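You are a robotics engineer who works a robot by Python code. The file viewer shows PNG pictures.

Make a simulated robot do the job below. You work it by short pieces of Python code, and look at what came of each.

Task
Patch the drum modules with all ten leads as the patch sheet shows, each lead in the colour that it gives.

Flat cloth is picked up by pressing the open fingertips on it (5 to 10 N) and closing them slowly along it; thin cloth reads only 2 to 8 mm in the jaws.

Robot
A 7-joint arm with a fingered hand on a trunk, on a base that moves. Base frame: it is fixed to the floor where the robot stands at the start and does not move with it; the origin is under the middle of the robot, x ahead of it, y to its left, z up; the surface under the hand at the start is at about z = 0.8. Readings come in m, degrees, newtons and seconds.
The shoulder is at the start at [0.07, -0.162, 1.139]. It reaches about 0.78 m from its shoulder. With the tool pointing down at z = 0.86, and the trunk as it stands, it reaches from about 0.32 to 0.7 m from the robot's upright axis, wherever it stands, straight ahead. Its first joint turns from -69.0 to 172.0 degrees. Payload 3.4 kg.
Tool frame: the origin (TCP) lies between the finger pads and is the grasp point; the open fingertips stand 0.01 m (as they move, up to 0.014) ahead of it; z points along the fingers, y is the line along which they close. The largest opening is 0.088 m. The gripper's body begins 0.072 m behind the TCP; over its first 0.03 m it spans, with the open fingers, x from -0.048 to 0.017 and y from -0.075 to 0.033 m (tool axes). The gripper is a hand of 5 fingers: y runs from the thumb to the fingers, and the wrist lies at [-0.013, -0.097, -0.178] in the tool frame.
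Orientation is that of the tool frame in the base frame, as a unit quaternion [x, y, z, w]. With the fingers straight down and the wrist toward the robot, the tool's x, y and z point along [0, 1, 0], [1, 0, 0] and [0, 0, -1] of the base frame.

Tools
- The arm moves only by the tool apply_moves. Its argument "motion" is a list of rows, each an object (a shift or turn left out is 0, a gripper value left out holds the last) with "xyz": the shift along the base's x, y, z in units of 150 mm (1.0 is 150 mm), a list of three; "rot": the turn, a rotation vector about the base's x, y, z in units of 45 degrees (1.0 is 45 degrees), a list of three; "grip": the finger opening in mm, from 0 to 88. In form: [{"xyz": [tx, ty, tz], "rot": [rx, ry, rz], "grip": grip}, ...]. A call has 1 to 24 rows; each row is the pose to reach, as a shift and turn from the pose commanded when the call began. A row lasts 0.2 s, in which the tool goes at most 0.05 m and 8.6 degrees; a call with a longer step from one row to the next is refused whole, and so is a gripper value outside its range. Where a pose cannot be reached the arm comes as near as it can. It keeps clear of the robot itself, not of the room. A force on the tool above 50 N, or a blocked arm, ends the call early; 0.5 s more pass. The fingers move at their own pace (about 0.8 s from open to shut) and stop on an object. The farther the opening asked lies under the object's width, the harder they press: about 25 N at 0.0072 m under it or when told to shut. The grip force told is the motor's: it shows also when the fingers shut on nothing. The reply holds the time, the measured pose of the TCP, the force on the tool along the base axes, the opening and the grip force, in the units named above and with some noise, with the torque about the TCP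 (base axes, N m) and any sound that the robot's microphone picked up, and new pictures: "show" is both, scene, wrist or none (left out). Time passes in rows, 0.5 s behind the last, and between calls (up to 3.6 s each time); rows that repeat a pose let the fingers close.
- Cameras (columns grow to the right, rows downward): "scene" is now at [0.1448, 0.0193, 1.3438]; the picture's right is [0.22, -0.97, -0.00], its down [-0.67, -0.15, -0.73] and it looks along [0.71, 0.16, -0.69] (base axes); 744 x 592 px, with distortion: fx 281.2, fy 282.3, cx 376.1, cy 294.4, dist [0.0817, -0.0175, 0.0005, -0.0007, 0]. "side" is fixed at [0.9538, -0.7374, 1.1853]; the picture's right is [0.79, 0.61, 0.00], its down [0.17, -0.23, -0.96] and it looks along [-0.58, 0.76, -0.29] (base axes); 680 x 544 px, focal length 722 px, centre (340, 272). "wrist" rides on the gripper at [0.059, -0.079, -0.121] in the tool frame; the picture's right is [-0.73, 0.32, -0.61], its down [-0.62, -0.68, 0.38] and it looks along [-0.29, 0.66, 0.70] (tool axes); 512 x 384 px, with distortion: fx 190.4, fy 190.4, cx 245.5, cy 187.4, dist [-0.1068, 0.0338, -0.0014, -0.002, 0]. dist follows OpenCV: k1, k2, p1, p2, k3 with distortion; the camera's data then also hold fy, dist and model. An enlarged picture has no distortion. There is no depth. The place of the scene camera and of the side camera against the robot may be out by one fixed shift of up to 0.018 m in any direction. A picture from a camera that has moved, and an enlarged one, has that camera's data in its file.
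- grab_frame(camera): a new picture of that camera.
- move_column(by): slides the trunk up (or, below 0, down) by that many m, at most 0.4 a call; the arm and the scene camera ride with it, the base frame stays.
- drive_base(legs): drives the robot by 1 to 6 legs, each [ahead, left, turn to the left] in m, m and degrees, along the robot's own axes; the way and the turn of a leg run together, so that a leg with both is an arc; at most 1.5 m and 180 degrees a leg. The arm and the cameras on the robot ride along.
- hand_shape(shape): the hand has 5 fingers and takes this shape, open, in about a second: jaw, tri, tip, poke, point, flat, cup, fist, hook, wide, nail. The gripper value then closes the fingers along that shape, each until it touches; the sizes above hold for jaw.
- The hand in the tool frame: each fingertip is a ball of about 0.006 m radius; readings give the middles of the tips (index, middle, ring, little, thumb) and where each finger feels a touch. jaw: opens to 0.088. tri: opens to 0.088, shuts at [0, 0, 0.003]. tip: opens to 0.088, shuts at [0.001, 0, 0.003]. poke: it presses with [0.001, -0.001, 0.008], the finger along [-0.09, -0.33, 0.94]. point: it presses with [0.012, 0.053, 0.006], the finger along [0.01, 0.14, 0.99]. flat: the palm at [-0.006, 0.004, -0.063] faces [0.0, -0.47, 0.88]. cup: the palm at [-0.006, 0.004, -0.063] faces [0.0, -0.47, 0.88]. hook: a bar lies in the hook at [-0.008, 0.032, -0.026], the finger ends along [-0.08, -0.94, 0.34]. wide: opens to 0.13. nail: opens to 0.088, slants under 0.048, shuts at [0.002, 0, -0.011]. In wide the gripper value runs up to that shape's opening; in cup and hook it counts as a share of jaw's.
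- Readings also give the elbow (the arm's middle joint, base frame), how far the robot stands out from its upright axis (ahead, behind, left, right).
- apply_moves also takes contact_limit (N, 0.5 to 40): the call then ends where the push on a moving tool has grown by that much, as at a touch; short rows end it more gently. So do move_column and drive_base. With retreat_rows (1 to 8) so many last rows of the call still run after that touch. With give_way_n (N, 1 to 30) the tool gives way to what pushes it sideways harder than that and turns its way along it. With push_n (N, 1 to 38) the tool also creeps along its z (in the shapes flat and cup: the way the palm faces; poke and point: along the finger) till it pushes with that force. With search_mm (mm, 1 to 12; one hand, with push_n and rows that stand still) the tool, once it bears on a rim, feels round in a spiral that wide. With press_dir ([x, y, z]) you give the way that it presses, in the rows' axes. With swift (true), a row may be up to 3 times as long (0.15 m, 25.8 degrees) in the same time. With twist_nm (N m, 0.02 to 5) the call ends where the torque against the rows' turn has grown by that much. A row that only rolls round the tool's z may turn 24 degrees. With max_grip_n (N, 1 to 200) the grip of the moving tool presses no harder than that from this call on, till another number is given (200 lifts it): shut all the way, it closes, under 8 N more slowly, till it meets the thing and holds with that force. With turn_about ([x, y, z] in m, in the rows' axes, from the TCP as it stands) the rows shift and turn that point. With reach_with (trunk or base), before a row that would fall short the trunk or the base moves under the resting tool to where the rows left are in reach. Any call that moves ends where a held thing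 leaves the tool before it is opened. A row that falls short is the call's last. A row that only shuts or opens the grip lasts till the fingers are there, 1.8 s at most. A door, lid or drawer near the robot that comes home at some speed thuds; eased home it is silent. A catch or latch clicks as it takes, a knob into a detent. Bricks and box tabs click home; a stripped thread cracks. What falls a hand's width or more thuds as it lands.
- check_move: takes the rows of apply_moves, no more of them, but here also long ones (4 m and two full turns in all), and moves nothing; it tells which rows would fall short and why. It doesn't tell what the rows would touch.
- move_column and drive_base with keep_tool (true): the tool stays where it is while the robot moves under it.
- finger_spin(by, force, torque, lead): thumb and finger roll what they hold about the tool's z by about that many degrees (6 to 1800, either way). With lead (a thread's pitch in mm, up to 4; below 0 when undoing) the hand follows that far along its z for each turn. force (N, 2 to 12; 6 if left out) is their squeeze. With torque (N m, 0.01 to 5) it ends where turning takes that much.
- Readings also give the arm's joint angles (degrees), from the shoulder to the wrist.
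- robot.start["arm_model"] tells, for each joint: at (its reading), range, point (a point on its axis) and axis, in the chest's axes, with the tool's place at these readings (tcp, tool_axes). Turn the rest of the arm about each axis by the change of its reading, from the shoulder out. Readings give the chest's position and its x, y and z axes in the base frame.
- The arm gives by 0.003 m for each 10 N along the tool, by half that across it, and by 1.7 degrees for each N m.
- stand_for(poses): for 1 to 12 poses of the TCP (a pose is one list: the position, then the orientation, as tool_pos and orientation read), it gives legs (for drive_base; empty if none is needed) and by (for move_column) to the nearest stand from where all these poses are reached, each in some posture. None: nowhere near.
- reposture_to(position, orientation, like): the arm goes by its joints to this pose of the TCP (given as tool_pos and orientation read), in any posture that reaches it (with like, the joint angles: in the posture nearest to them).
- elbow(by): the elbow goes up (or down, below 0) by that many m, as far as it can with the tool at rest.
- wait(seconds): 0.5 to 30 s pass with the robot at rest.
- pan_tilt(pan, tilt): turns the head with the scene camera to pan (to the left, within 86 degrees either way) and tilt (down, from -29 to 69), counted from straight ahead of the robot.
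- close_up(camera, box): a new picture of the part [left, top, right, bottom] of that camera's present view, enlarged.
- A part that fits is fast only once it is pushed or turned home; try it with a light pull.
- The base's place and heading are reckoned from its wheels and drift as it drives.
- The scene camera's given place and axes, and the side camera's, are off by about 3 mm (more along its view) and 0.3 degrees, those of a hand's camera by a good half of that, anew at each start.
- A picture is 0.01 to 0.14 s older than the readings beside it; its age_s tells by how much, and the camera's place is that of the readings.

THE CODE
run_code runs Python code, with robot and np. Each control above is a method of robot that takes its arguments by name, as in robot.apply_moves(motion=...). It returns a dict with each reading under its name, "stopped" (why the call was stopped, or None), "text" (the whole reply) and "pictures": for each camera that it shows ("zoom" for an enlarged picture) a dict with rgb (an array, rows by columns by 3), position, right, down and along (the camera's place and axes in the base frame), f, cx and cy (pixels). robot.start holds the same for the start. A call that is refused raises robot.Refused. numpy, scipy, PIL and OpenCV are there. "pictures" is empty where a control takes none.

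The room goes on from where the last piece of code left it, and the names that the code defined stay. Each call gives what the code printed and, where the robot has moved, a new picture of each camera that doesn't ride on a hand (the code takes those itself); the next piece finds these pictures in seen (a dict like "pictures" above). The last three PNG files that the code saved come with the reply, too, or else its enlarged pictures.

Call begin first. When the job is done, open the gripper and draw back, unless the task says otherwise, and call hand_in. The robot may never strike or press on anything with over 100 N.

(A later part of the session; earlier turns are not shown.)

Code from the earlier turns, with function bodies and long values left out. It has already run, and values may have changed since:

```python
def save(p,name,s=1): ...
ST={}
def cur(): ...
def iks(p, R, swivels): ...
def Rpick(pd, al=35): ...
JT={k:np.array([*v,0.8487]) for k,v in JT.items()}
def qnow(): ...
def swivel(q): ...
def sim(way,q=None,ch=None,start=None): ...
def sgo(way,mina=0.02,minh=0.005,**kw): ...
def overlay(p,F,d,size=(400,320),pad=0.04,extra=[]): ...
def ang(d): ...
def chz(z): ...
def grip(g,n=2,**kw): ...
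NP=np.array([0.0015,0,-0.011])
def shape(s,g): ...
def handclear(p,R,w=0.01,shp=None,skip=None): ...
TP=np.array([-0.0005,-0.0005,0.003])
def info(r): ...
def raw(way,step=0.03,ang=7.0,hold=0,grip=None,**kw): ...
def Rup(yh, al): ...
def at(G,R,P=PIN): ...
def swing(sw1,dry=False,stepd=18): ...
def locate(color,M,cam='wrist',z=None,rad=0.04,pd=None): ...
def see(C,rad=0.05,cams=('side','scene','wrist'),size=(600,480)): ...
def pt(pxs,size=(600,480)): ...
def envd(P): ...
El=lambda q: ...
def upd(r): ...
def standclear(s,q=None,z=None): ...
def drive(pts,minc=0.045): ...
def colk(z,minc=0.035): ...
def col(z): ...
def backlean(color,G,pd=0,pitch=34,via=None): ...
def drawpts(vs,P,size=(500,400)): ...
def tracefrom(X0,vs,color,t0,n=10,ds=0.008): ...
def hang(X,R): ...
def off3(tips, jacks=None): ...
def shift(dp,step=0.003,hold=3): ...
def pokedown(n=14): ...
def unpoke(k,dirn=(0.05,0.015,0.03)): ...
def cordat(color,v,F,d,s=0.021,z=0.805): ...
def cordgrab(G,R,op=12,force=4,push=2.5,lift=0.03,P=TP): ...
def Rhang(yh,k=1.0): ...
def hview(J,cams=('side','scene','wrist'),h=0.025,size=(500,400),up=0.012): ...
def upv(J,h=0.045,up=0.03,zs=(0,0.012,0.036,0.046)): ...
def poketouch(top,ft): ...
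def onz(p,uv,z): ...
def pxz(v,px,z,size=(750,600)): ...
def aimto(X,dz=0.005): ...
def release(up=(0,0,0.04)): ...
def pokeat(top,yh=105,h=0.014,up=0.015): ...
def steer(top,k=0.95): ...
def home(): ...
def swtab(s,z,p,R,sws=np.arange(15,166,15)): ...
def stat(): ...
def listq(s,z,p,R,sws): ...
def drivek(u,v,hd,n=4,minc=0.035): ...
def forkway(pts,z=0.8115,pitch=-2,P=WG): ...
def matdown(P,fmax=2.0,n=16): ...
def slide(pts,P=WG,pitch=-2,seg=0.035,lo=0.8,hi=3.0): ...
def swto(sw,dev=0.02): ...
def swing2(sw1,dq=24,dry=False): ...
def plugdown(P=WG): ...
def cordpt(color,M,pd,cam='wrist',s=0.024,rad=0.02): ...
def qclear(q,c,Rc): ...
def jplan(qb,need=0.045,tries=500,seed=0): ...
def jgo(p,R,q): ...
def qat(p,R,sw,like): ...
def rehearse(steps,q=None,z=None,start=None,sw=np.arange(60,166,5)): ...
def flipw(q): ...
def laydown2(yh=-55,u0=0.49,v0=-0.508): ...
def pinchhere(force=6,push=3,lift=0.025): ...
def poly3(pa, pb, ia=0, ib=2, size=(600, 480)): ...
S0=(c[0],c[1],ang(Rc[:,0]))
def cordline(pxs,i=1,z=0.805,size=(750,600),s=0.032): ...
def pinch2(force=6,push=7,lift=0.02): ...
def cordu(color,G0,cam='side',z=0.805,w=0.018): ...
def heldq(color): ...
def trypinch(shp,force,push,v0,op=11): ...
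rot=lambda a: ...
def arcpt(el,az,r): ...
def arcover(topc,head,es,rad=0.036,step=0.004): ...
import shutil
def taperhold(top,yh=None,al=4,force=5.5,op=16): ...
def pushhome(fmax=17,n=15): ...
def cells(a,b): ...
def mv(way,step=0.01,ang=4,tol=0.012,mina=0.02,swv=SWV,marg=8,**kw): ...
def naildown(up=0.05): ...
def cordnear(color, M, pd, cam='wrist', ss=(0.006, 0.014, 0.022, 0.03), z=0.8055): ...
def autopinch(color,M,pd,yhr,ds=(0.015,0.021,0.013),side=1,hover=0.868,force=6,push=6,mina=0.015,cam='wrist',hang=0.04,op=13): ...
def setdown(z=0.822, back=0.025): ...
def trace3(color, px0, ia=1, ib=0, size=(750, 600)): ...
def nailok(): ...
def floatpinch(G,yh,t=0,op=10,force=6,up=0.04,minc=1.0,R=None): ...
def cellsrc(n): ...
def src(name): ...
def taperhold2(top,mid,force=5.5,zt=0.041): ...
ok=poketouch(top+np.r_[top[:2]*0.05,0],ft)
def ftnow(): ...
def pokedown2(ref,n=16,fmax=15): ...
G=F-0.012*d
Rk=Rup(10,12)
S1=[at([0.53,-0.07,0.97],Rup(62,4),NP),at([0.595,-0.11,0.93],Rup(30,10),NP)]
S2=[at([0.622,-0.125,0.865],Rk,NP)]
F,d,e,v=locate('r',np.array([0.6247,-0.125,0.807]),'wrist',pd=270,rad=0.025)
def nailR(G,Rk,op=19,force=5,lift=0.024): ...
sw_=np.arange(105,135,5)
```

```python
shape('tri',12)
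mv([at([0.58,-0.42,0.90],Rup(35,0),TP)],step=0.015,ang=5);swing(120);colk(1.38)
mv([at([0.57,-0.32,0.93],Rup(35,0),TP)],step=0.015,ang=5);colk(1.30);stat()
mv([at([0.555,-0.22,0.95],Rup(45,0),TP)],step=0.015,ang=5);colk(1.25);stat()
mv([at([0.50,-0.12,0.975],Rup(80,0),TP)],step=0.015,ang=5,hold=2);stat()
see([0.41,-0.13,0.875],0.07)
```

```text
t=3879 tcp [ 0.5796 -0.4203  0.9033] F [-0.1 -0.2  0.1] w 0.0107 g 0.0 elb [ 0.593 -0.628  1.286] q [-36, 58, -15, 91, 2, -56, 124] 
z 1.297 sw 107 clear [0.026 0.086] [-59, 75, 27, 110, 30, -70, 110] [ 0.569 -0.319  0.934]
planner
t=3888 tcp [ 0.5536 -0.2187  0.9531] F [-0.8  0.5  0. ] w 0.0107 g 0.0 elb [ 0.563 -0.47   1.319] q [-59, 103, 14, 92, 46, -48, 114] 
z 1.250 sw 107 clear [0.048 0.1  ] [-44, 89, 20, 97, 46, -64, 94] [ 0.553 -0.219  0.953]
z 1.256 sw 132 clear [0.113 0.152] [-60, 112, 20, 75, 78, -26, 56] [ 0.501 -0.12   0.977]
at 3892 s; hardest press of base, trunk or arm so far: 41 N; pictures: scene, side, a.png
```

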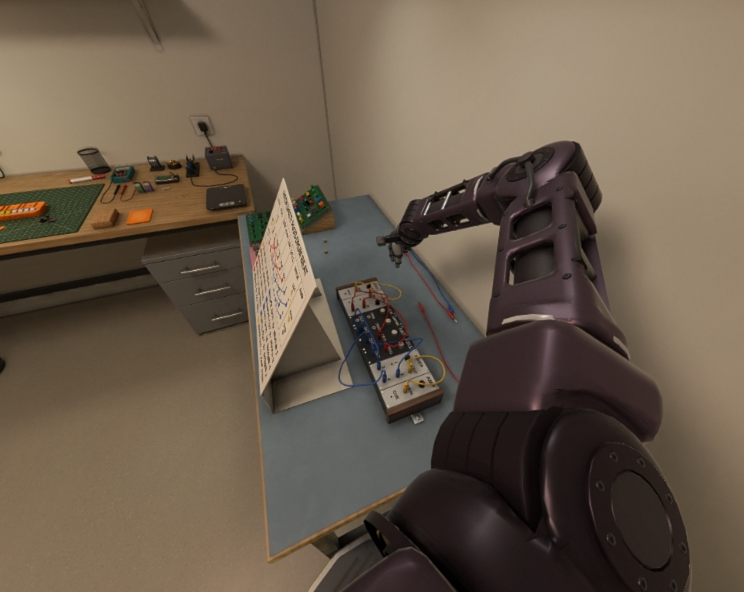

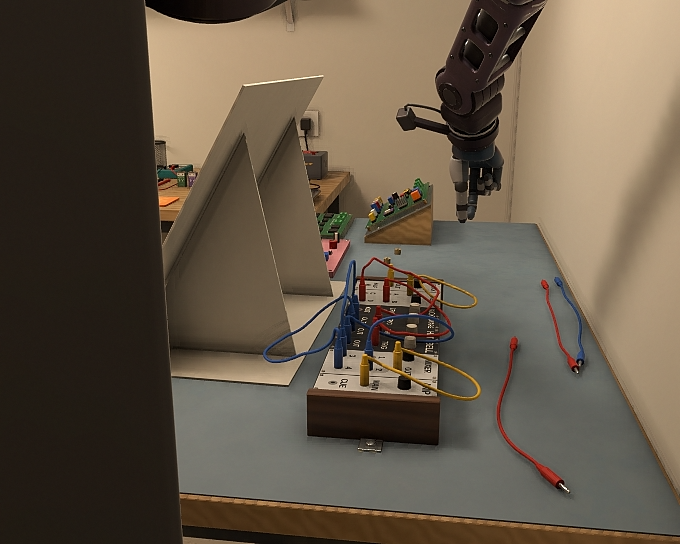

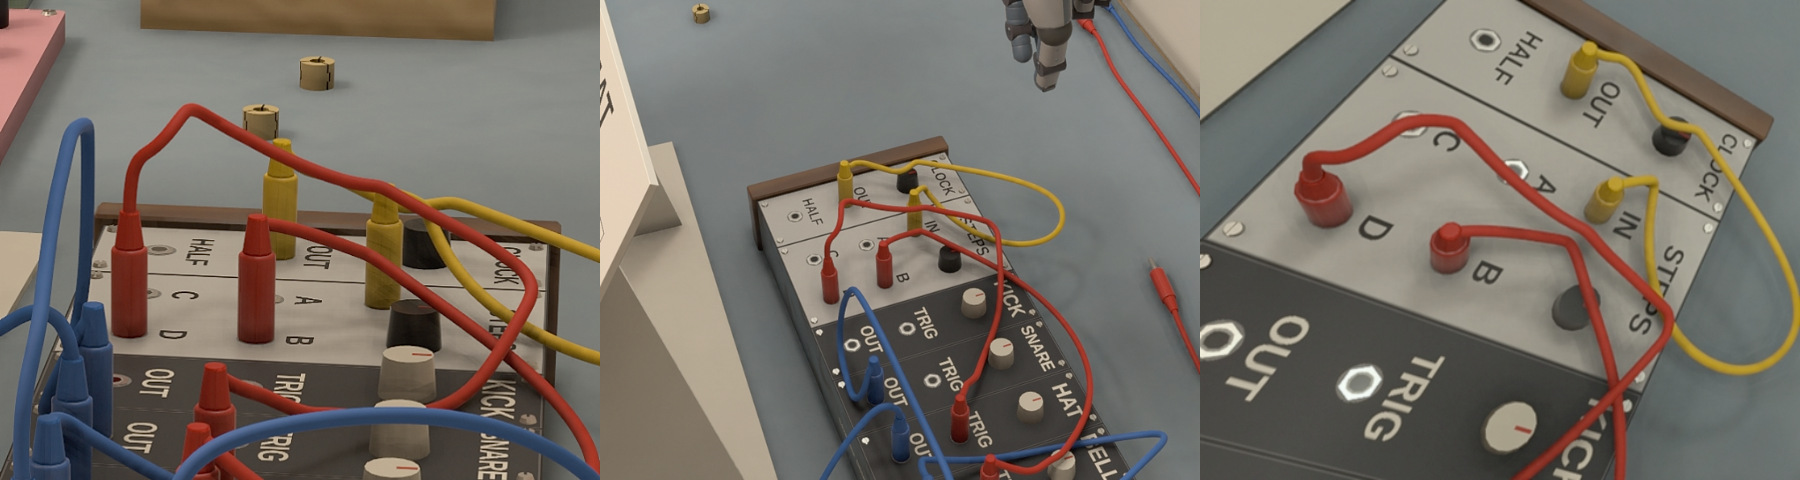

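```python
for q in ([(190,107),(846,203),(1452,121)],[(385,189),(918,208),(1572,217)],[(533,290),(997,228),(1668,318)],[(470,392),(985,335),None]): print(pt(q))
src('qat');src('jgo');src('swing')
p,R=ST['cmd'];listq(S0,1.25,p,R,[90,105,120,135])
```

```text
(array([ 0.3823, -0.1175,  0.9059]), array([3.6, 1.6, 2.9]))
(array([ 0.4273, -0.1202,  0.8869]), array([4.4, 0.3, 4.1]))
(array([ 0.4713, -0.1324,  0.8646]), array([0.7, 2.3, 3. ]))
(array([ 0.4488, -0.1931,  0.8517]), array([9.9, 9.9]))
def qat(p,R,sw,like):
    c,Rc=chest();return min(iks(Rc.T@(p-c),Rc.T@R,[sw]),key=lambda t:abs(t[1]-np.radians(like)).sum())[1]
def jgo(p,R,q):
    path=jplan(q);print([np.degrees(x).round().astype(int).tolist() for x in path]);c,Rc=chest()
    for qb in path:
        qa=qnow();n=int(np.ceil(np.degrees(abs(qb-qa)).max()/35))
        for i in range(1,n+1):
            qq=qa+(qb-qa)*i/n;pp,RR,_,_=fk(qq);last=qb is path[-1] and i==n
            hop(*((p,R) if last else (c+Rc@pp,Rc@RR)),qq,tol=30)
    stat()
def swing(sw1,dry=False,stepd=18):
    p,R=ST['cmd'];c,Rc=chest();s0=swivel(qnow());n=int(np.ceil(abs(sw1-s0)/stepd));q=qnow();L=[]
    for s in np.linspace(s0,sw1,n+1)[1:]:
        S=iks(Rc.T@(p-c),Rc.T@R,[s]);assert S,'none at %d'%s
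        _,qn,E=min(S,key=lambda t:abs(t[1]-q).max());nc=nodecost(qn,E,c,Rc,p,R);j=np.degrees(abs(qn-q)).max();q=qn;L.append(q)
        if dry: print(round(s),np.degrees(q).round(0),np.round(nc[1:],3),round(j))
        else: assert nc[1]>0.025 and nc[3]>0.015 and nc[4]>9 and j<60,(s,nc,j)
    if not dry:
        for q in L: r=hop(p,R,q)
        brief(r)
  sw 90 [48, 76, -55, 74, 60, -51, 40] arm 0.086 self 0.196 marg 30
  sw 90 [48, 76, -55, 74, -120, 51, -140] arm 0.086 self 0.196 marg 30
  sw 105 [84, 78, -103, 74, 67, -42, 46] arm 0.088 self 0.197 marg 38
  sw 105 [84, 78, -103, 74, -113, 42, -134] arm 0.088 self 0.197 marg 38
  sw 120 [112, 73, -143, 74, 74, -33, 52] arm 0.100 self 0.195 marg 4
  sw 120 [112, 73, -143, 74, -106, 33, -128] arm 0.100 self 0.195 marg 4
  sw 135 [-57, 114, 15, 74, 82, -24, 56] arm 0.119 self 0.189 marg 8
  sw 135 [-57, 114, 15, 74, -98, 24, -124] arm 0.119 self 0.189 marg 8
at 3892 s; hardest press of base, trunk or arm so far: 41 N; pictures: none, as the robot has not moved
```

```python
p,R=ST['cmd'];jgo(p,R,qat(p,R,92,[48,76,-55,74,60,-51,40]))
mv([at([0.44,-0.12,0.955],Rup(88,0),TP)],step=0.012,hold=2,grip=11);stat()
see([0.41,-0.125,0.885],0.055)
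```

```text
[[-17, 103, 10, 83, 82, -50, 68], [8, 92, -32, 77, 78, -41, 47], [49, 76, -58, 74, 60, -49, 41]]
z 1.250 sw 91 clear [0.084 0.15 ] [49, 77, -56, 75, 60, -51, 41] [ 0.498 -0.119  0.979]
z 1.250 sw 89 clear [0.099 0.112] [48, 72, -56, 79, 56, -50, 42] [ 0.439 -0.118  0.958]
at 3903 s; hardest press of base, trunk or arm so far: 41 N; pictures: scene, side, a.png
```

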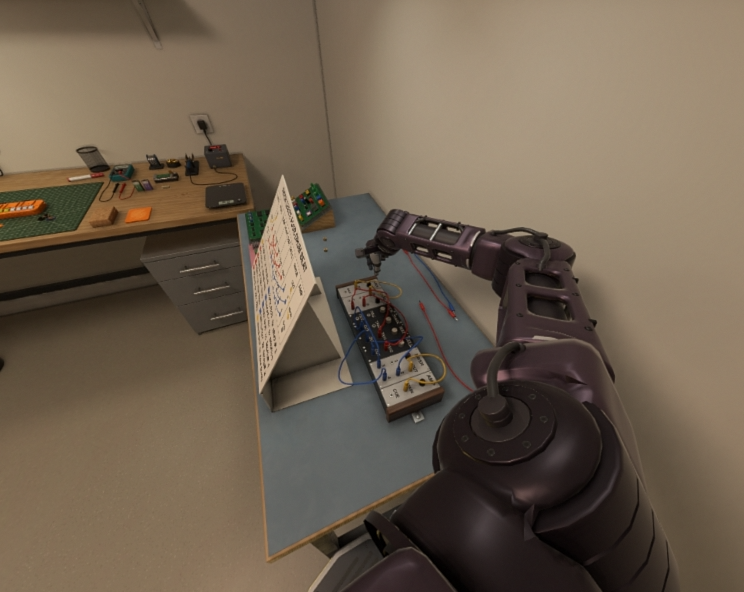

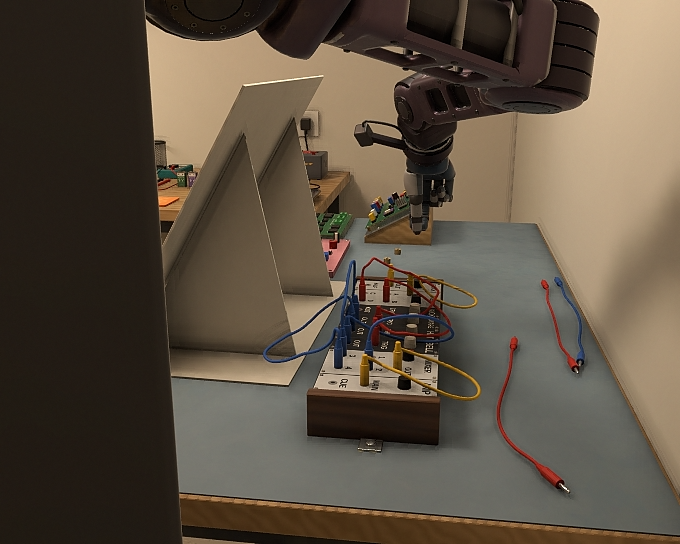

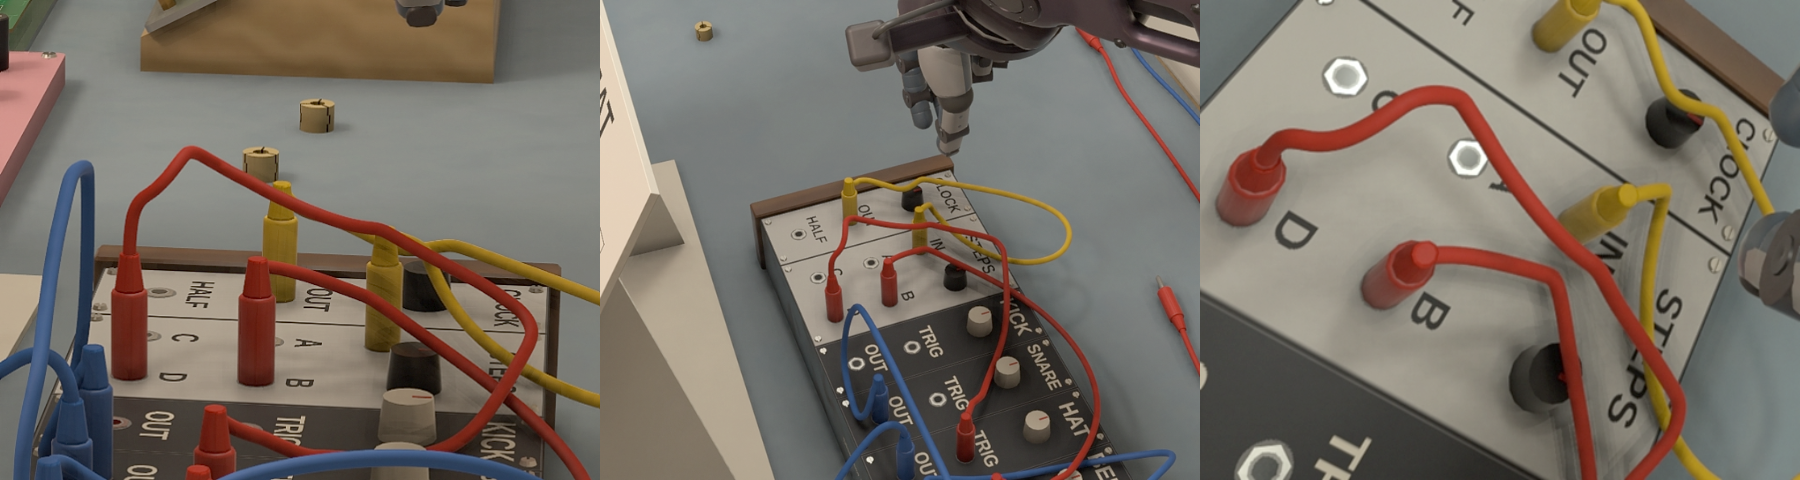

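```python
C3=poly3([(1455,95),(1490,150),(1530,200),(1590,265)],[(190,151),(240,177),(290,203),(335,220),(385,231),(450,270)],2,0)
G=(C3[1]+C3[2])/2+[0,0,-0.001];print(G)
R=floatpinch(G,85,0,op=11,minc=1.0)
r=raw([at([G[0]+0.012,G[1]-0.012,G[2]],R,TP),at([0.428,-0.146,0.885],R,TP)],step=0.004,hold=2,contact_limit=2);info(r)
grip(9,2);p,R=ST['cmd'];raw([(p+[0,0,0.05],R)],step=0.008,hold=1,contact_limit=3)
see([0.41,-0.135,0.88],0.06)
```

```text
[ 0.3842 -0.1164  0.9034] [0.1 0.1]
[ 0.396  -0.1195  0.8986] [0.1 0.1]
[ 0.4087 -0.1213  0.8933] [0. 0.]
[ 0.4277 -0.1241  0.889 ] [0.1 0.1]
[ 0.4024 -0.1204  0.895 ]
[ 0.4024 -0.1204  0.895 ] [(5.0, 'B', [0, -12, 3]), (15.3, 'IN', [-8, 12, 3])] (5.3, 'B', [0, -10, 3])
w 0.0106 g 0.0 F [ 0.5 -0.4 -0.4] tips [[7.7, 11.4, 2.9], [-7.1, 11.9, 3.0], [0.6, -12.2, 3.3]] touch [None, None, None]  
w 0.0000 g 5.8 F [-0.6  0.8 -0.2] tips [[7.6, 2.4, 2.6], [-8.1, 3.3, 5.0], [0.5, -6.1, 4.1]] touch [None, None, None]  
w 0.0000 g 5.7 F [-1.4  0.5 -0.3] tips [[7.6, 2.9, 4.6], [-8.9, 2.0, 4.6], [0.1, -4.8, 4.2]] touch [None, None, None]
at 3916 s; hardest press of base, trunk or arm so far: 41 N; pictures: scene, side, a.png
```

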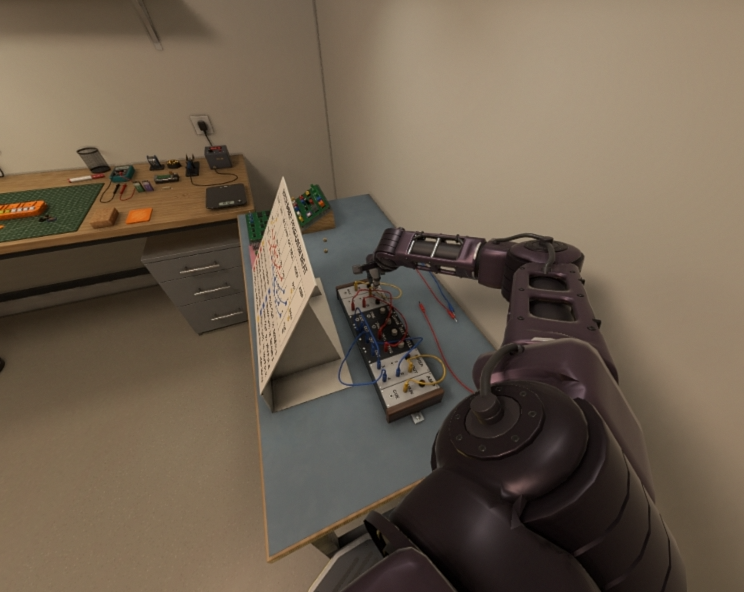

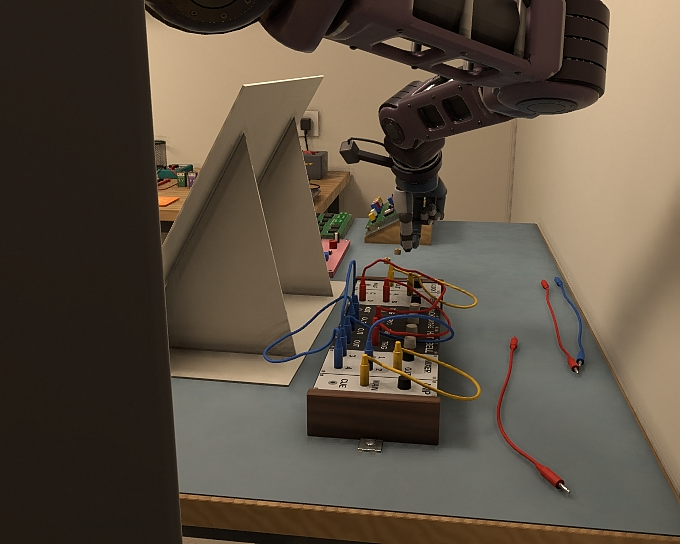

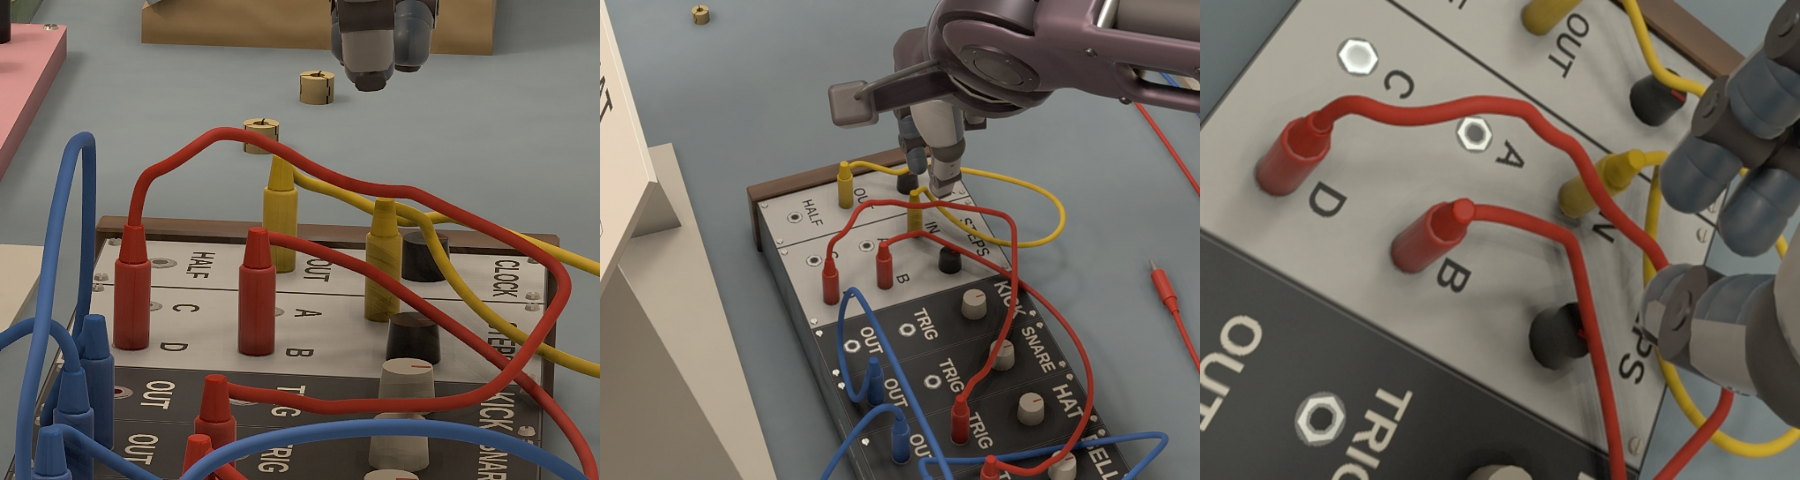

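```python
C3=poly3([(1420,115),(1475,106),(1520,110),(1570,152)],[(150,178),(190,152),(225,134),(262,137),(300,160),(345,181),(385,191)],2,0)
G=(C3[1]+C3[2])/2+[0,0,-0.001];G1=np.array([0.394,-0.168,0.874]);R1=Rup(95,0);print(G,handclear(*at(G1,R1,TP),0.006,'tri'),np.linalg.norm(G1-JT['D']-[0,0,0.034]))
R=floatpinch(G,100,0,op=11,minc=1.0)
r=raw([at([G[0]+0.002,-0.14,0.903],R,TP),at([0.395,-0.162,0.893],R1,TP),at(G1,R1,TP)],step=0.005,hold=3,contact_limit=2.5);info(r)
see([0.41,-0.145,0.88],0.06);shutil.copy('a.png','b.png')
grip(8,2);p,R=ST['cmd'];raw([(p+[0,0,0.065],R)],step=0.008,hold=1,contact_limit=3)
see([0.41,-0.145,0.88],0.06)
```

```text
[ 0.3789 -0.1353  0.9021] [0. 0.]
[ 0.3865 -0.1293  0.9054] [0. 0.]
[ 0.3946 -0.1245  0.9054] [0. 0.]
[ 0.4098 -0.1216  0.898 ] [0. 0.]
[ 0.3906 -0.1269  0.9044] [(1.6, 'B', [-8, 21, -11]), (16.0, 'D', [7, 18, -13]), (20.0, 'case', [0, -10, 3])] 0.04441778922909156
[ 0.3906 -0.1269  0.9044] [(14.8, 'B', [0, -12, 3]), (24.0, 'D', [7, 12, 3])] (14.7, 'B', [0, -10, 3])
w 0.0119 g 0.1 F [ 0.3 -0.9 -0.6] tips [[6.7, 11.0, 2.8], [-6.3, 11.7, 3.0], [-0.4, -12.2, 2.0]] touch [None, None, None]  
w 0.0002 g 5.8 F [ 0.2 -0.2 -0.1] tips [[7.8, 1.0, 2.5], [-7.1, 4.3, 5.3], [-0.1, -7.9, 3.5]] touch [None, None, None]  
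w 0.0002 g 6.2 F [-1.   1.9 -1.3] tips [[7.8, 1.0, 2.5], [-7.1, 4.3, 5.3], [-0.1, -7.9, 3.5]] touch [None, None, None]  stopped in row 8: the force on the tool changed by as much as was asked; the commanded pose now lies on the row's line, as far along as the tool got
at 3929 s; hardest press of base, trunk or arm so far: 41 N; pictures: scene, side, b.png, a.png
```

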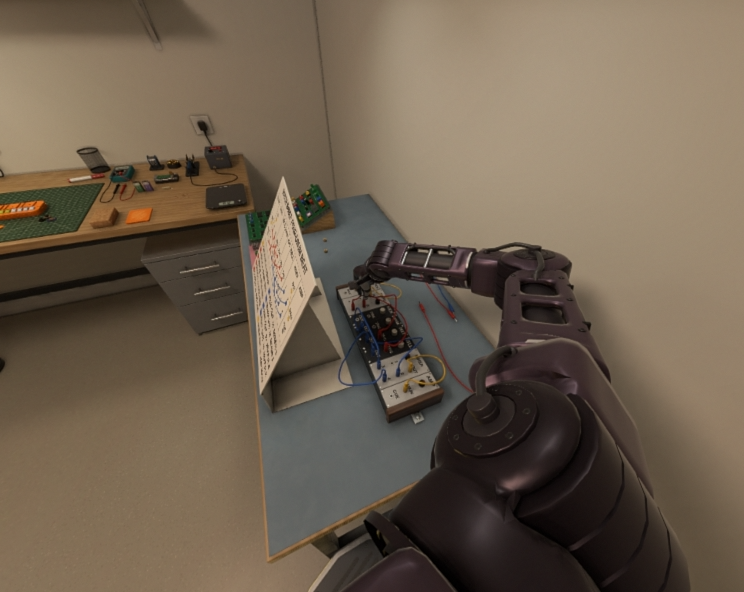

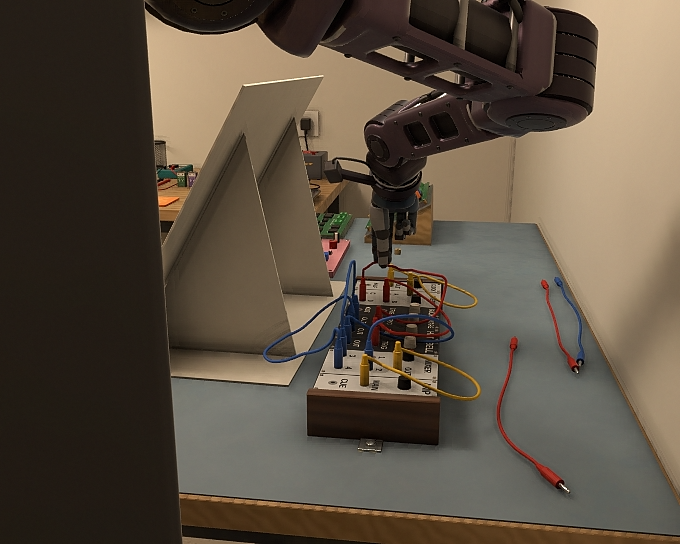

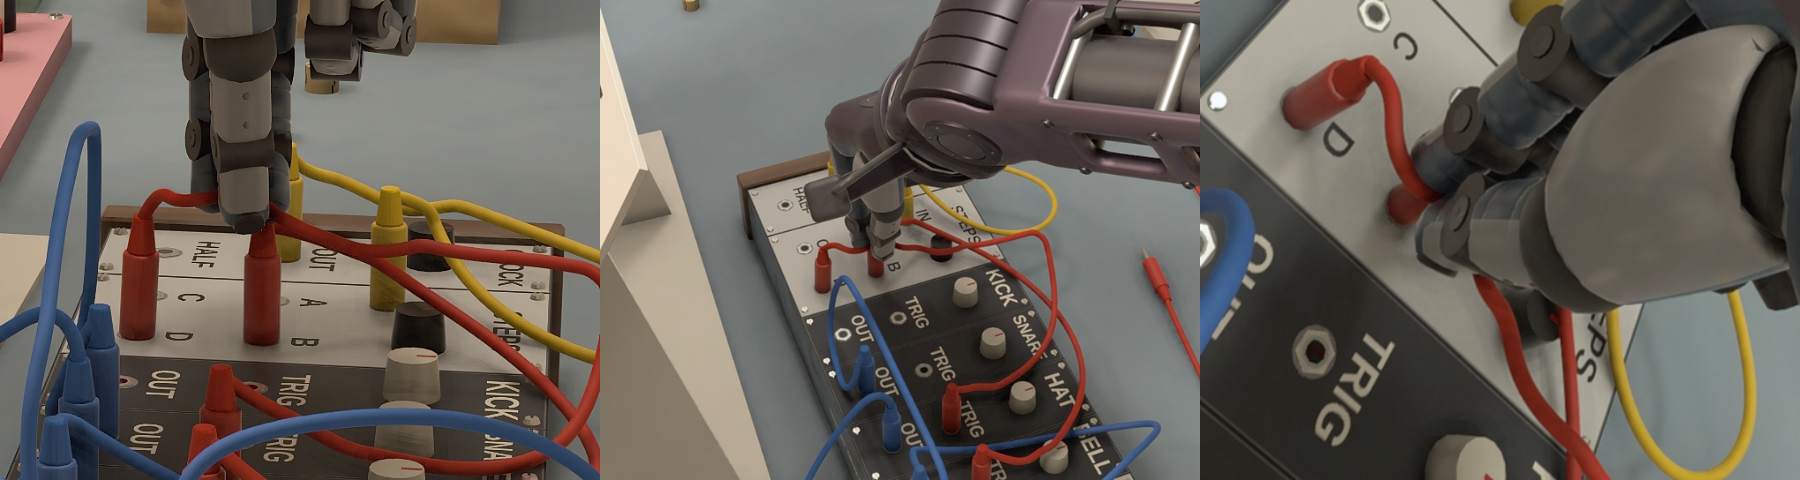

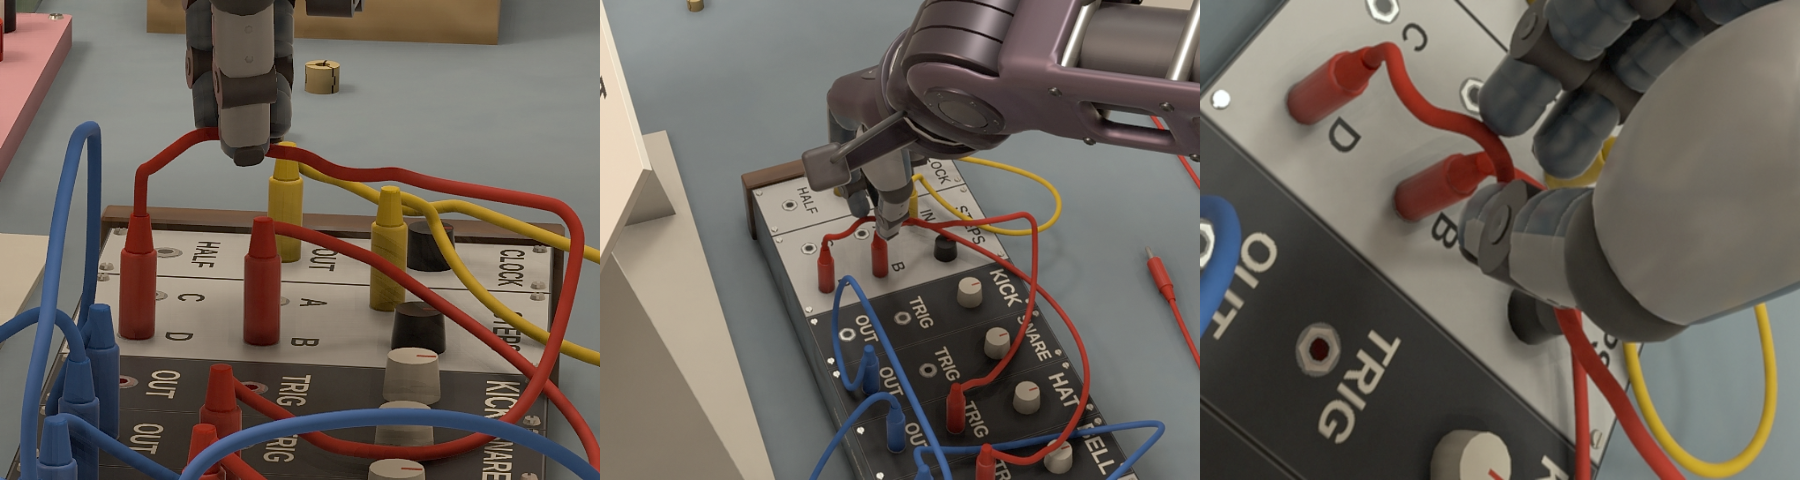

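```python
info(ST['r']);print(cur()[0].round(4),ST['cmd'][0].round(4))
r=grip(16,3);info(r);p,R=ST['cmd'];r=raw([(p+[0,0.002,0.04],R)],step=0.005,hold=2,contact_limit=2.5);info(r);print(cur()[0].round(4))
see([0.41,-0.145,0.88],0.06)
```

```text
w 0.0079 g 0.1 F [ 0.7 -0.1  0.1] tips [[6.8, 8.4, 3.3], [-7.1, 10.6, 2.5], [0.6, -10.8, 3.0]] touch [None, None, None]  stopped in row 4: the force on the tool changed by as much as was asked; the commanded pose now lies on the row's line, as far along as the tool got
[ 0.3933 -0.154   0.917 ] [ 0.3933 -0.154   0.917 ]
w 0.0155 g 0.0 F [ 0.6  0.4 -0.1] tips [[6.8, 14.2, 3.6], [-6.7, 13.5, 3.3], [0.4, -14.3, 2.8]] touch [None, None, None]  
w 0.0156 g 0.1 F [ 1.1 -0.3  0.2] tips [[6.8, 14.2, 3.6], [-6.7, 13.5, 3.3], [0.4, -14.3, 2.8]] touch [None, None, None]  
[ 0.3924 -0.1528  0.9584]
at 3932 s; hardest press of base, trunk or arm so far: 41 N; pictures: scene, side, a.png
```

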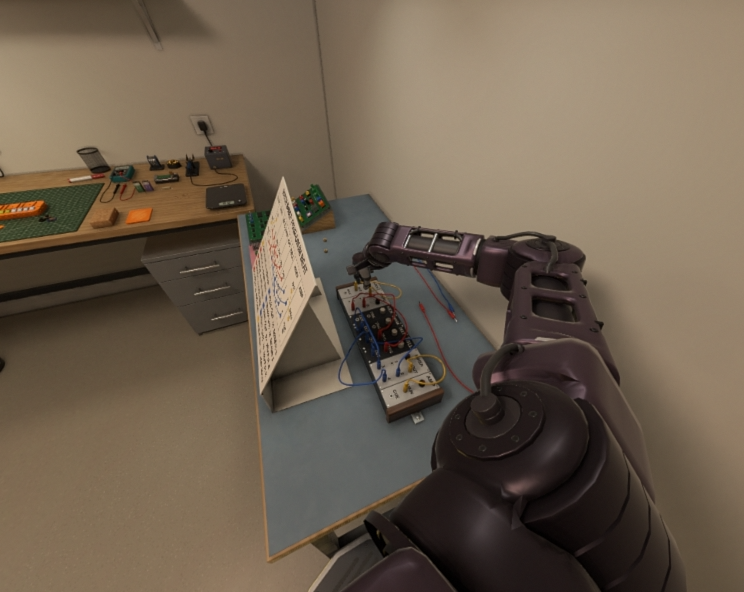

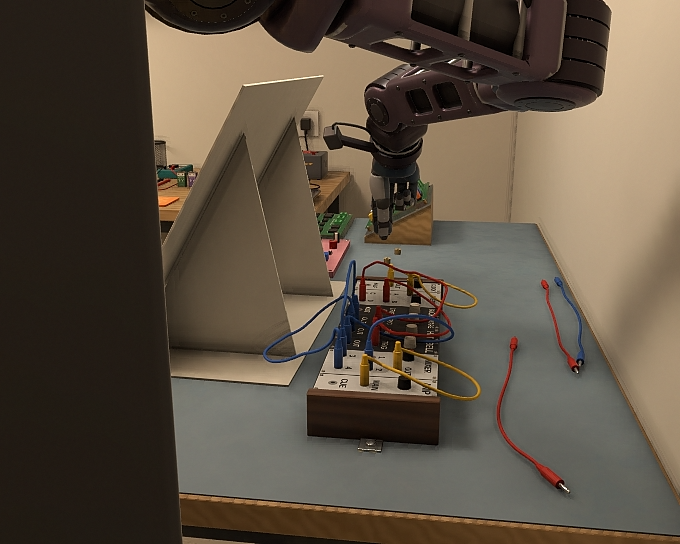

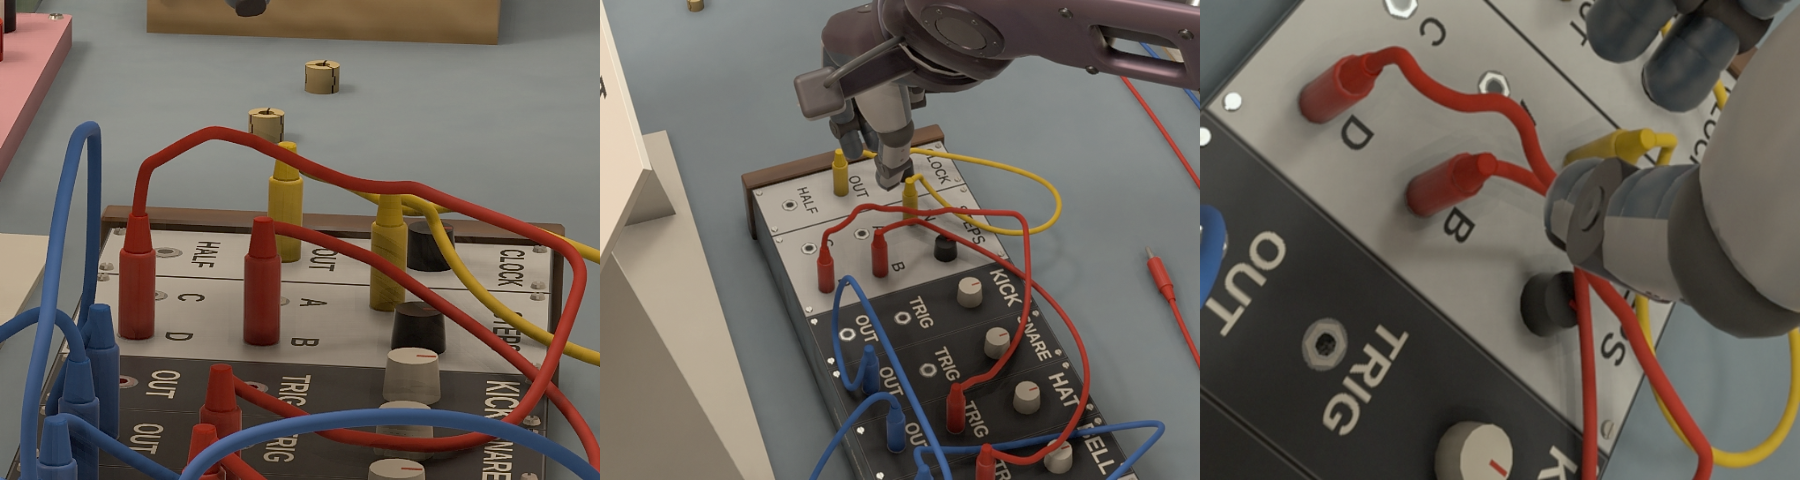

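```python
J=JT['A']
S1=[at([0.47,-0.17,0.965],Rup(70,0),TP),at([0.55,-0.20,0.93],Rup(30,0),TP)]
mv(S1,step=0.015,ang=5,swv=np.arange(85,135,5));stat();swing(118);colk(1.225);stat()
mv([at([0.572,-0.203,0.868],Rup(6,0),TP)],step=0.012,swv=np.arange(105,140,5),hold=2);stat()
print(sim([at([0.572,-0.203,0.809],Rup(2,0),TP)]));src('pinch2')
ok=autopinch('r',(0.575,-0.165),88,(0,20),hang=0.04);print(ok);stat()
see(cur()[0]+[0,0.008,-0.03],0.05,cams=('side','scene','wrist'))
```

```text
planner
t=3934 tcp [ 0.5487 -0.1991  0.9333] F [0.2 0.2 0.6] w 0.0156 g 0.0 elb [ 0.57  -0.484  1.199] q [39, 80, -59, 87, 44, -75, 103] 
z 1.251 sw 100 clear [0.071 0.106] [39, 80, -59, 87, 44, -75, 103] [ 0.549 -0.199  0.933]
Traceback (most recent call last):
  File "code705", line 3, in <module>
    mv(S1,step=0.015,ang=5,swv=np.arange(85,135,5));stat();swing(118);colk(1.225);stat()
                                                           ~~~~~^^^^^
  File "code167", line 11, in swing
    else: assert nc[1]>0.025 and nc[3]>0.015 and nc[4]>9 and j<60,(s,nc,j)
                 ^^^^^^^^^^^^^^^^^^^^^^^^^^^^^^^^^^^^^^^^^^^^^^^^
AssertionError: (np.float64(118.0), (np.float64(0.36357516060444584), np.float64(0.08276586757716514), np.float64(0.10548686027918544), np.float64(0.1984546828468849), np.float64(13.025471006371474)), np.float64(74.87452899362852))
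at 3934 s; hardest press of base, trunk or arm so far: 41 N; pictures: scene, side
```

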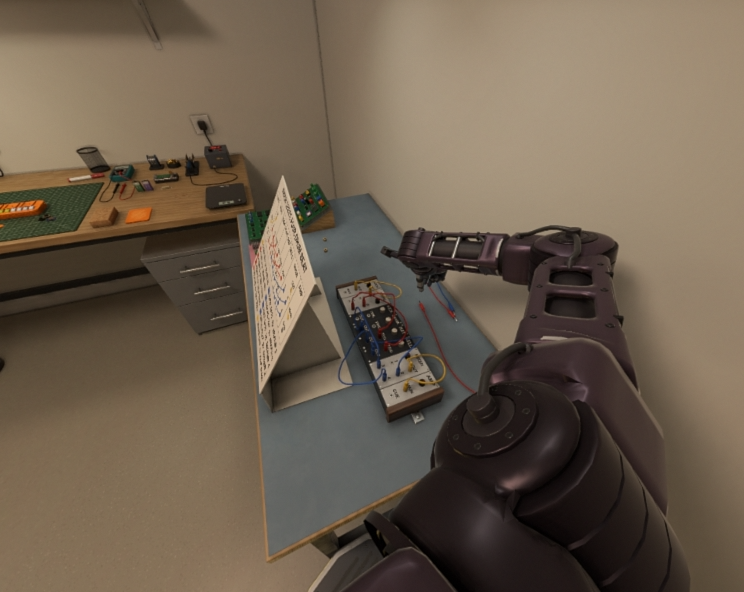

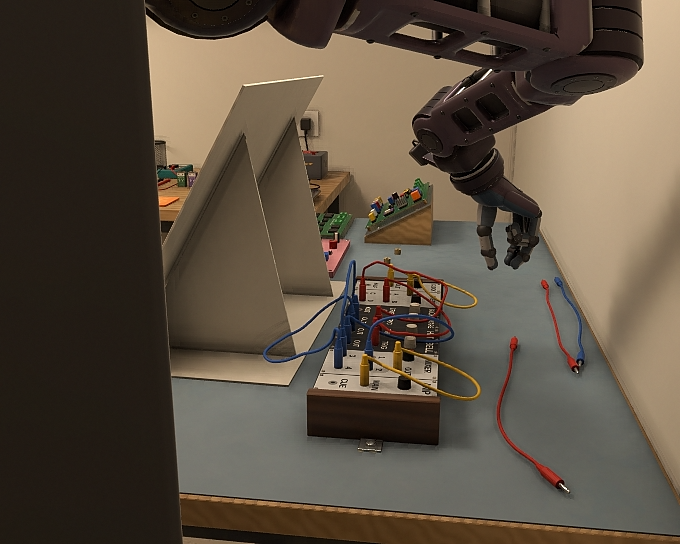

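```python
H=[at([0.572,-0.203,0.868],Rup(12,0),TP)]
CA=[at([0.57,-0.195,0.90],Rup(25,0),TP),at([0.56,-0.17,0.94],Rup(50,0),TP),at([0.525,-0.12,0.965],Rup(75,0),TP),at([0.46,-0.098,0.965],Rup(90,0),TP),at([0.414,-0.10,0.95],Rup(90,0),TP),at([0.414,-0.10,0.90],Rup(90,0),TP)]
rehearse([H,[at([0.572,-0.203,0.809],Rup(4,0),TP)],[at([0.572,-0.203,0.875],Rup(4,0),TP)],CA],sw=np.arange(85,135,5))
mv(H,step=0.012,swv=np.arange(100,125,5),hold=2);stat();swing(120,dry=True,stepd=7)
```

```text
sim {'q': array([ 38.,  70., -60.,  70.,  44., -77., 113.]), 'arm': 0.08, 'hand': 0.086, 'marg': 4, 'err': 0.0, 'jump': 6, 'sw': 99} 
  plan {'ok': True, 'cost': 1.6, 'arm': 0.084, 'hand': 0.086, 'self': 0.189, 'marg': 4, 'jump': 9, 'q0': array([ 40.,  75., -61.,  79.,  44., -77., 108.]), 'q1': array([ 40.,  70., -63.,  70.,  44., -77., 113.])}
  sim {'q': array([ 39.,  59., -63.,  53.,  43., -73., 116.]), 'arm': 0.089, 'hand': 0.05, 'marg': 6, 'err': 0.0, 'jump': 10, 'sw': 98} 
  plan {'ok': True, 'cost': 1.2, 'arm': 0.115, 'hand': 0.05, 'self': 0.175, 'marg': 8, 'jump': 11, 'q0': array([ 45.,  66., -74.,  62.,  48., -73., 117.]), 'q1': array([ 44.,  60., -74.,  53.,  49., -70., 118.])}
  sim {'q': array([ 45.,  69., -67.,  67.,  48., -81., 117.]), 'arm': 0.109, 'hand': 0.067, 'marg': 0, 'err': 0.0, 'jump': 5, 'sw': 100} 
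  plan {'ok': True, 'cost': 1.8, 'arm': 0.11, 'hand': 0.076, 'self': 0.182, 'marg': 2, 'jump': 13, 'q0': array([ 47.,  65., -76.,  61.,  50., -75., 119.]), 'q1': array([ 53.,  69., -79.,  67.,  52., -79., 120.])}
  sim {'q': array([ 59.,  64., -78.,  66.,  59., -39.,  42.]), 'arm': 0.068, 'hand': 0.086, 'marg': 5, 'err': 0.0, 'jump': 11, 'sw': 98} 
  plan {'ok': True, 'cost': 2.6, 'arm': 0.07, 'hand': 0.086, 'self': 0.184, 'marg': 9, 'jump': 14, 'q0': array([ 60.,  74., -90.,  73.,  52., -72., 115.]), 'q1': array([  83.,   62., -119.,   66.,   67.,  -27.,   53.])}
Traceback (most recent call last):
  File "code706", line 4, in <module>
    mv(H,step=0.012,swv=np.arange(100,125,5),hold=2);stat();swing(120,dry=True,stepd=7)
    ~~^^^^^^^^^^^^^^^^^^^^^^^^^^^^^^^^^^^^^^^^^^^^^^
  File "code610", line 7, in mv
    if not P['ok'] or P['jump']>50 or P['marg']<5: raise RuntimeError('no plan %s | sim %s'%(ps(P),s))
                                                   ^^^^^^^^^^^^^^^^^^^^^^^^^^^^^^^^^^^^^^^^^^^^^^^^^^^
RuntimeError: no plan {'ok': True, 'cost': 1.6, 'arm': 0.084, 'hand': 0.086, 'self': 0.189, 'marg': 4, 'jump': 9, 'q0': array([ 40.,  75., -61.,  79.,  44., -77., 108.]), 'q1': array([ 40.,  70., -63.,  70.,  44., -77., 113.])} | sim {'q': array([ 38.,  70., -60.,  70.,  44., -77., 113.]), 'arm': 0.079, 'hand': 0.086, 'marg': 4, 'err': 0.0, 'jump': 7, 'sw': 99}
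at 3934 s; hardest press of base, trunk or arm so far: 41 N; pictures: none, as the robot has not moved
```

```python
def evalpath(start,way,zs,sws,like=(50,70,-80,65,50,-60,120)):
    for zt in zs:
        c,Rc=chz(zt)
        for sw in sws:
            S=iks(Rc.T@(start[0]-c),Rc.T@start[1],[sw])
            if not S: continue
            q=min(S,key=lambda t:abs(t[1]-np.radians(like)).sum())[1]
            s=sim(way,q=q,ch=(c,Rc),start=start);print(zt,sw,np.degrees(q).round().astype(int).tolist(),{k:(v.astype(int).tolist() if k=='q' else v) for k,v in s.items()})
for al in (0,5):
    print('al',al)
    st=at([0.572,-0.203,0.809],Rup(4,al),TP)
    CA=[at([0.572,-0.2,0.84],Rup(8,al),TP),at([0.57,-0.195,0.88],Rup(28,al),TP),at([0.56,-0.17,0.935],Rup(55,0),TP),at([0.525,-0.12,0.965],Rup(78,0),TP),at([0.46,-0.098,0.965],Rup(90,0),TP),at([0.414,-0.10,0.95],Rup(90,0),TP),at([0.414,-0.10,0.90],Rup(90,0),TP)]
    evalpath(st,CA,(1.22,1.25,1.27),(110,120,130))
```

```text
al 0
1.22 110 [53, 65, -85, 60, 54, -72, 121] {'q': [64, 67, -81, 70, 60, -42, 42], 'arm': 0.06, 'hand': 0.062, 'marg': 6, 'err': 0.0, 'jump': 10, 'sw': 98}
1.22 120 [64, 65, -104, 60, 61, -68, 124] {'q': [76, 67, -100, 70, 64, -37, 47], 'arm': 0.061, 'hand': 0.062, 'marg': 11, 'err': 0.0, 'jump': 10, 'sw': 107}
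1.22 130 [73, 63, -121, 60, 68, -63, 127] {'q': [88, 65, -119, 70, 68, -31, 51], 'arm': 0.062, 'hand': 0.062, 'marg': 15, 'err': 0.0, 'jump': 10, 'sw': 116}
1.25 110 [48, 61, -82, 53, 52, -69, 120] {'q': [60, 64, -80, 66, 59, -38, 43], 'arm': 0.065, 'hand': 0.062, 'marg': 10, 'err': 0.0, 'jump': 11, 'sw': 99}
1.25 120 [57, 61, -99, 53, 60, -65, 123] {'q': [70, 64, -97, 66, 63, -34, 47], 'arm': 0.067, 'hand': 0.062, 'marg': 14, 'err': 0.0, 'jump': 11, 'sw': 108}
1.25 130 [65, 60, -115, 53, 68, -60, 125] {'q': [80, 63, -114, 66, 66, -29, 52], 'arm': 0.069, 'hand': 0.062, 'marg': 18, 'err': 0.0, 'jump': 11, 'sw': 117}
1.27 110 [46, 57, -81, 47, 52, -66, 119] {'q': [58, 62, -81, 63, 59, -35, 43], 'arm': 0.07, 'hand': 0.062, 'marg': 12, 'err': 0.0, 'jump': 11, 'sw': 100}
1.27 120 [53, 57, -96, 47, 60, -62, 121] {'q': [67, 62, -96, 63, 62, -31, 47], 'arm': 0.071, 'hand': 0.062, 'marg': 16, 'err': 0.0, 'jump': 11, 'sw': 109}
1.27 130 [60, 56, -111, 47, 68, -58, 123] {'q': [76, 61, -112, 63, 66, -26, 52], 'arm': 0.074, 'hand': 0.062, 'marg': 20, 'err': 0.0, 'jump': 11, 'sw': 118}
al 5
1.22 110 [49, 68, -82, 66, 49, -70, 128] {'q': [61, 66, -77, 70, 59, -43, 41], 'arm': 0.06, 'hand': 0.061, 'marg': 9, 'err': 0.0, 'jump': 10, 'sw': 95}
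1.22 120 [62, 68, -103, 66, 56, -66, 131] {'q': [75, 67, -98, 70, 64, -38, 46], 'arm': 0.061, 'hand': 0.061, 'marg': 13, 'err': 0.0, 'jump': 10, 'sw': 106}
1.22 130 [74, 66, -122, 66, 63, -61, 135] {'q': [88, 65, -119, 70, 68, -32, 51], 'arm': 0.062, 'hand': 0.061, 'marg': 18, 'err': 0.0, 'jump': 10, 'sw': 116}
1.25 110 [45, 64, -79, 59, 48, -67, 127] {'q': [58, 64, -76, 66, 58, -39, 42], 'arm': 0.065, 'hand': 0.061, 'marg': 12, 'err': 0.0, 'jump': 11, 'sw': 97}
1.25 120 [55, 64, -97, 59, 55, -63, 131] {'q': [69, 64, -95, 66, 62, -34, 46], 'arm': 0.067, 'hand': 0.061, 'marg': 16, 'err': 0.0, 'jump': 11, 'sw': 106}
1.25 130 [65, 63, -115, 59, 62, -58, 134] {'q': [80, 63, -113, 66, 66, -29, 51], 'arm': 0.068, 'hand': 0.061, 'marg': 20, 'err': 0.0, 'jump': 11, 'sw': 117}
1.27 110 [43, 60, -78, 54, 47, -64, 126] {'q': [56, 62, -77, 63, 58, -36, 42], 'arm': 0.069, 'hand': 0.061, 'marg': 15, 'err': 0.0, 'jump': 11, 'sw': 98}
1.27 120 [51, 61, -95, 54, 55, -60, 130] {'q': [66, 62, -94, 63, 62, -32, 47], 'arm': 0.071, 'hand': 0.061, 'marg': 18, 'err': 0.0, 'jump': 11, 'sw': 107}
1.27 130 [59, 60, -111, 54, 62, -56, 133] {'q': [76, 61, -111, 63, 66, -27, 52], 'arm': 0.074, 'hand': 0.061, 'marg': 22, 'err': 0.0, 'jump': 11, 'sw': 117}
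at 3934 s; hardest press of base, trunk or arm so far: 41 N; pictures: none, as the robot has not moved
```

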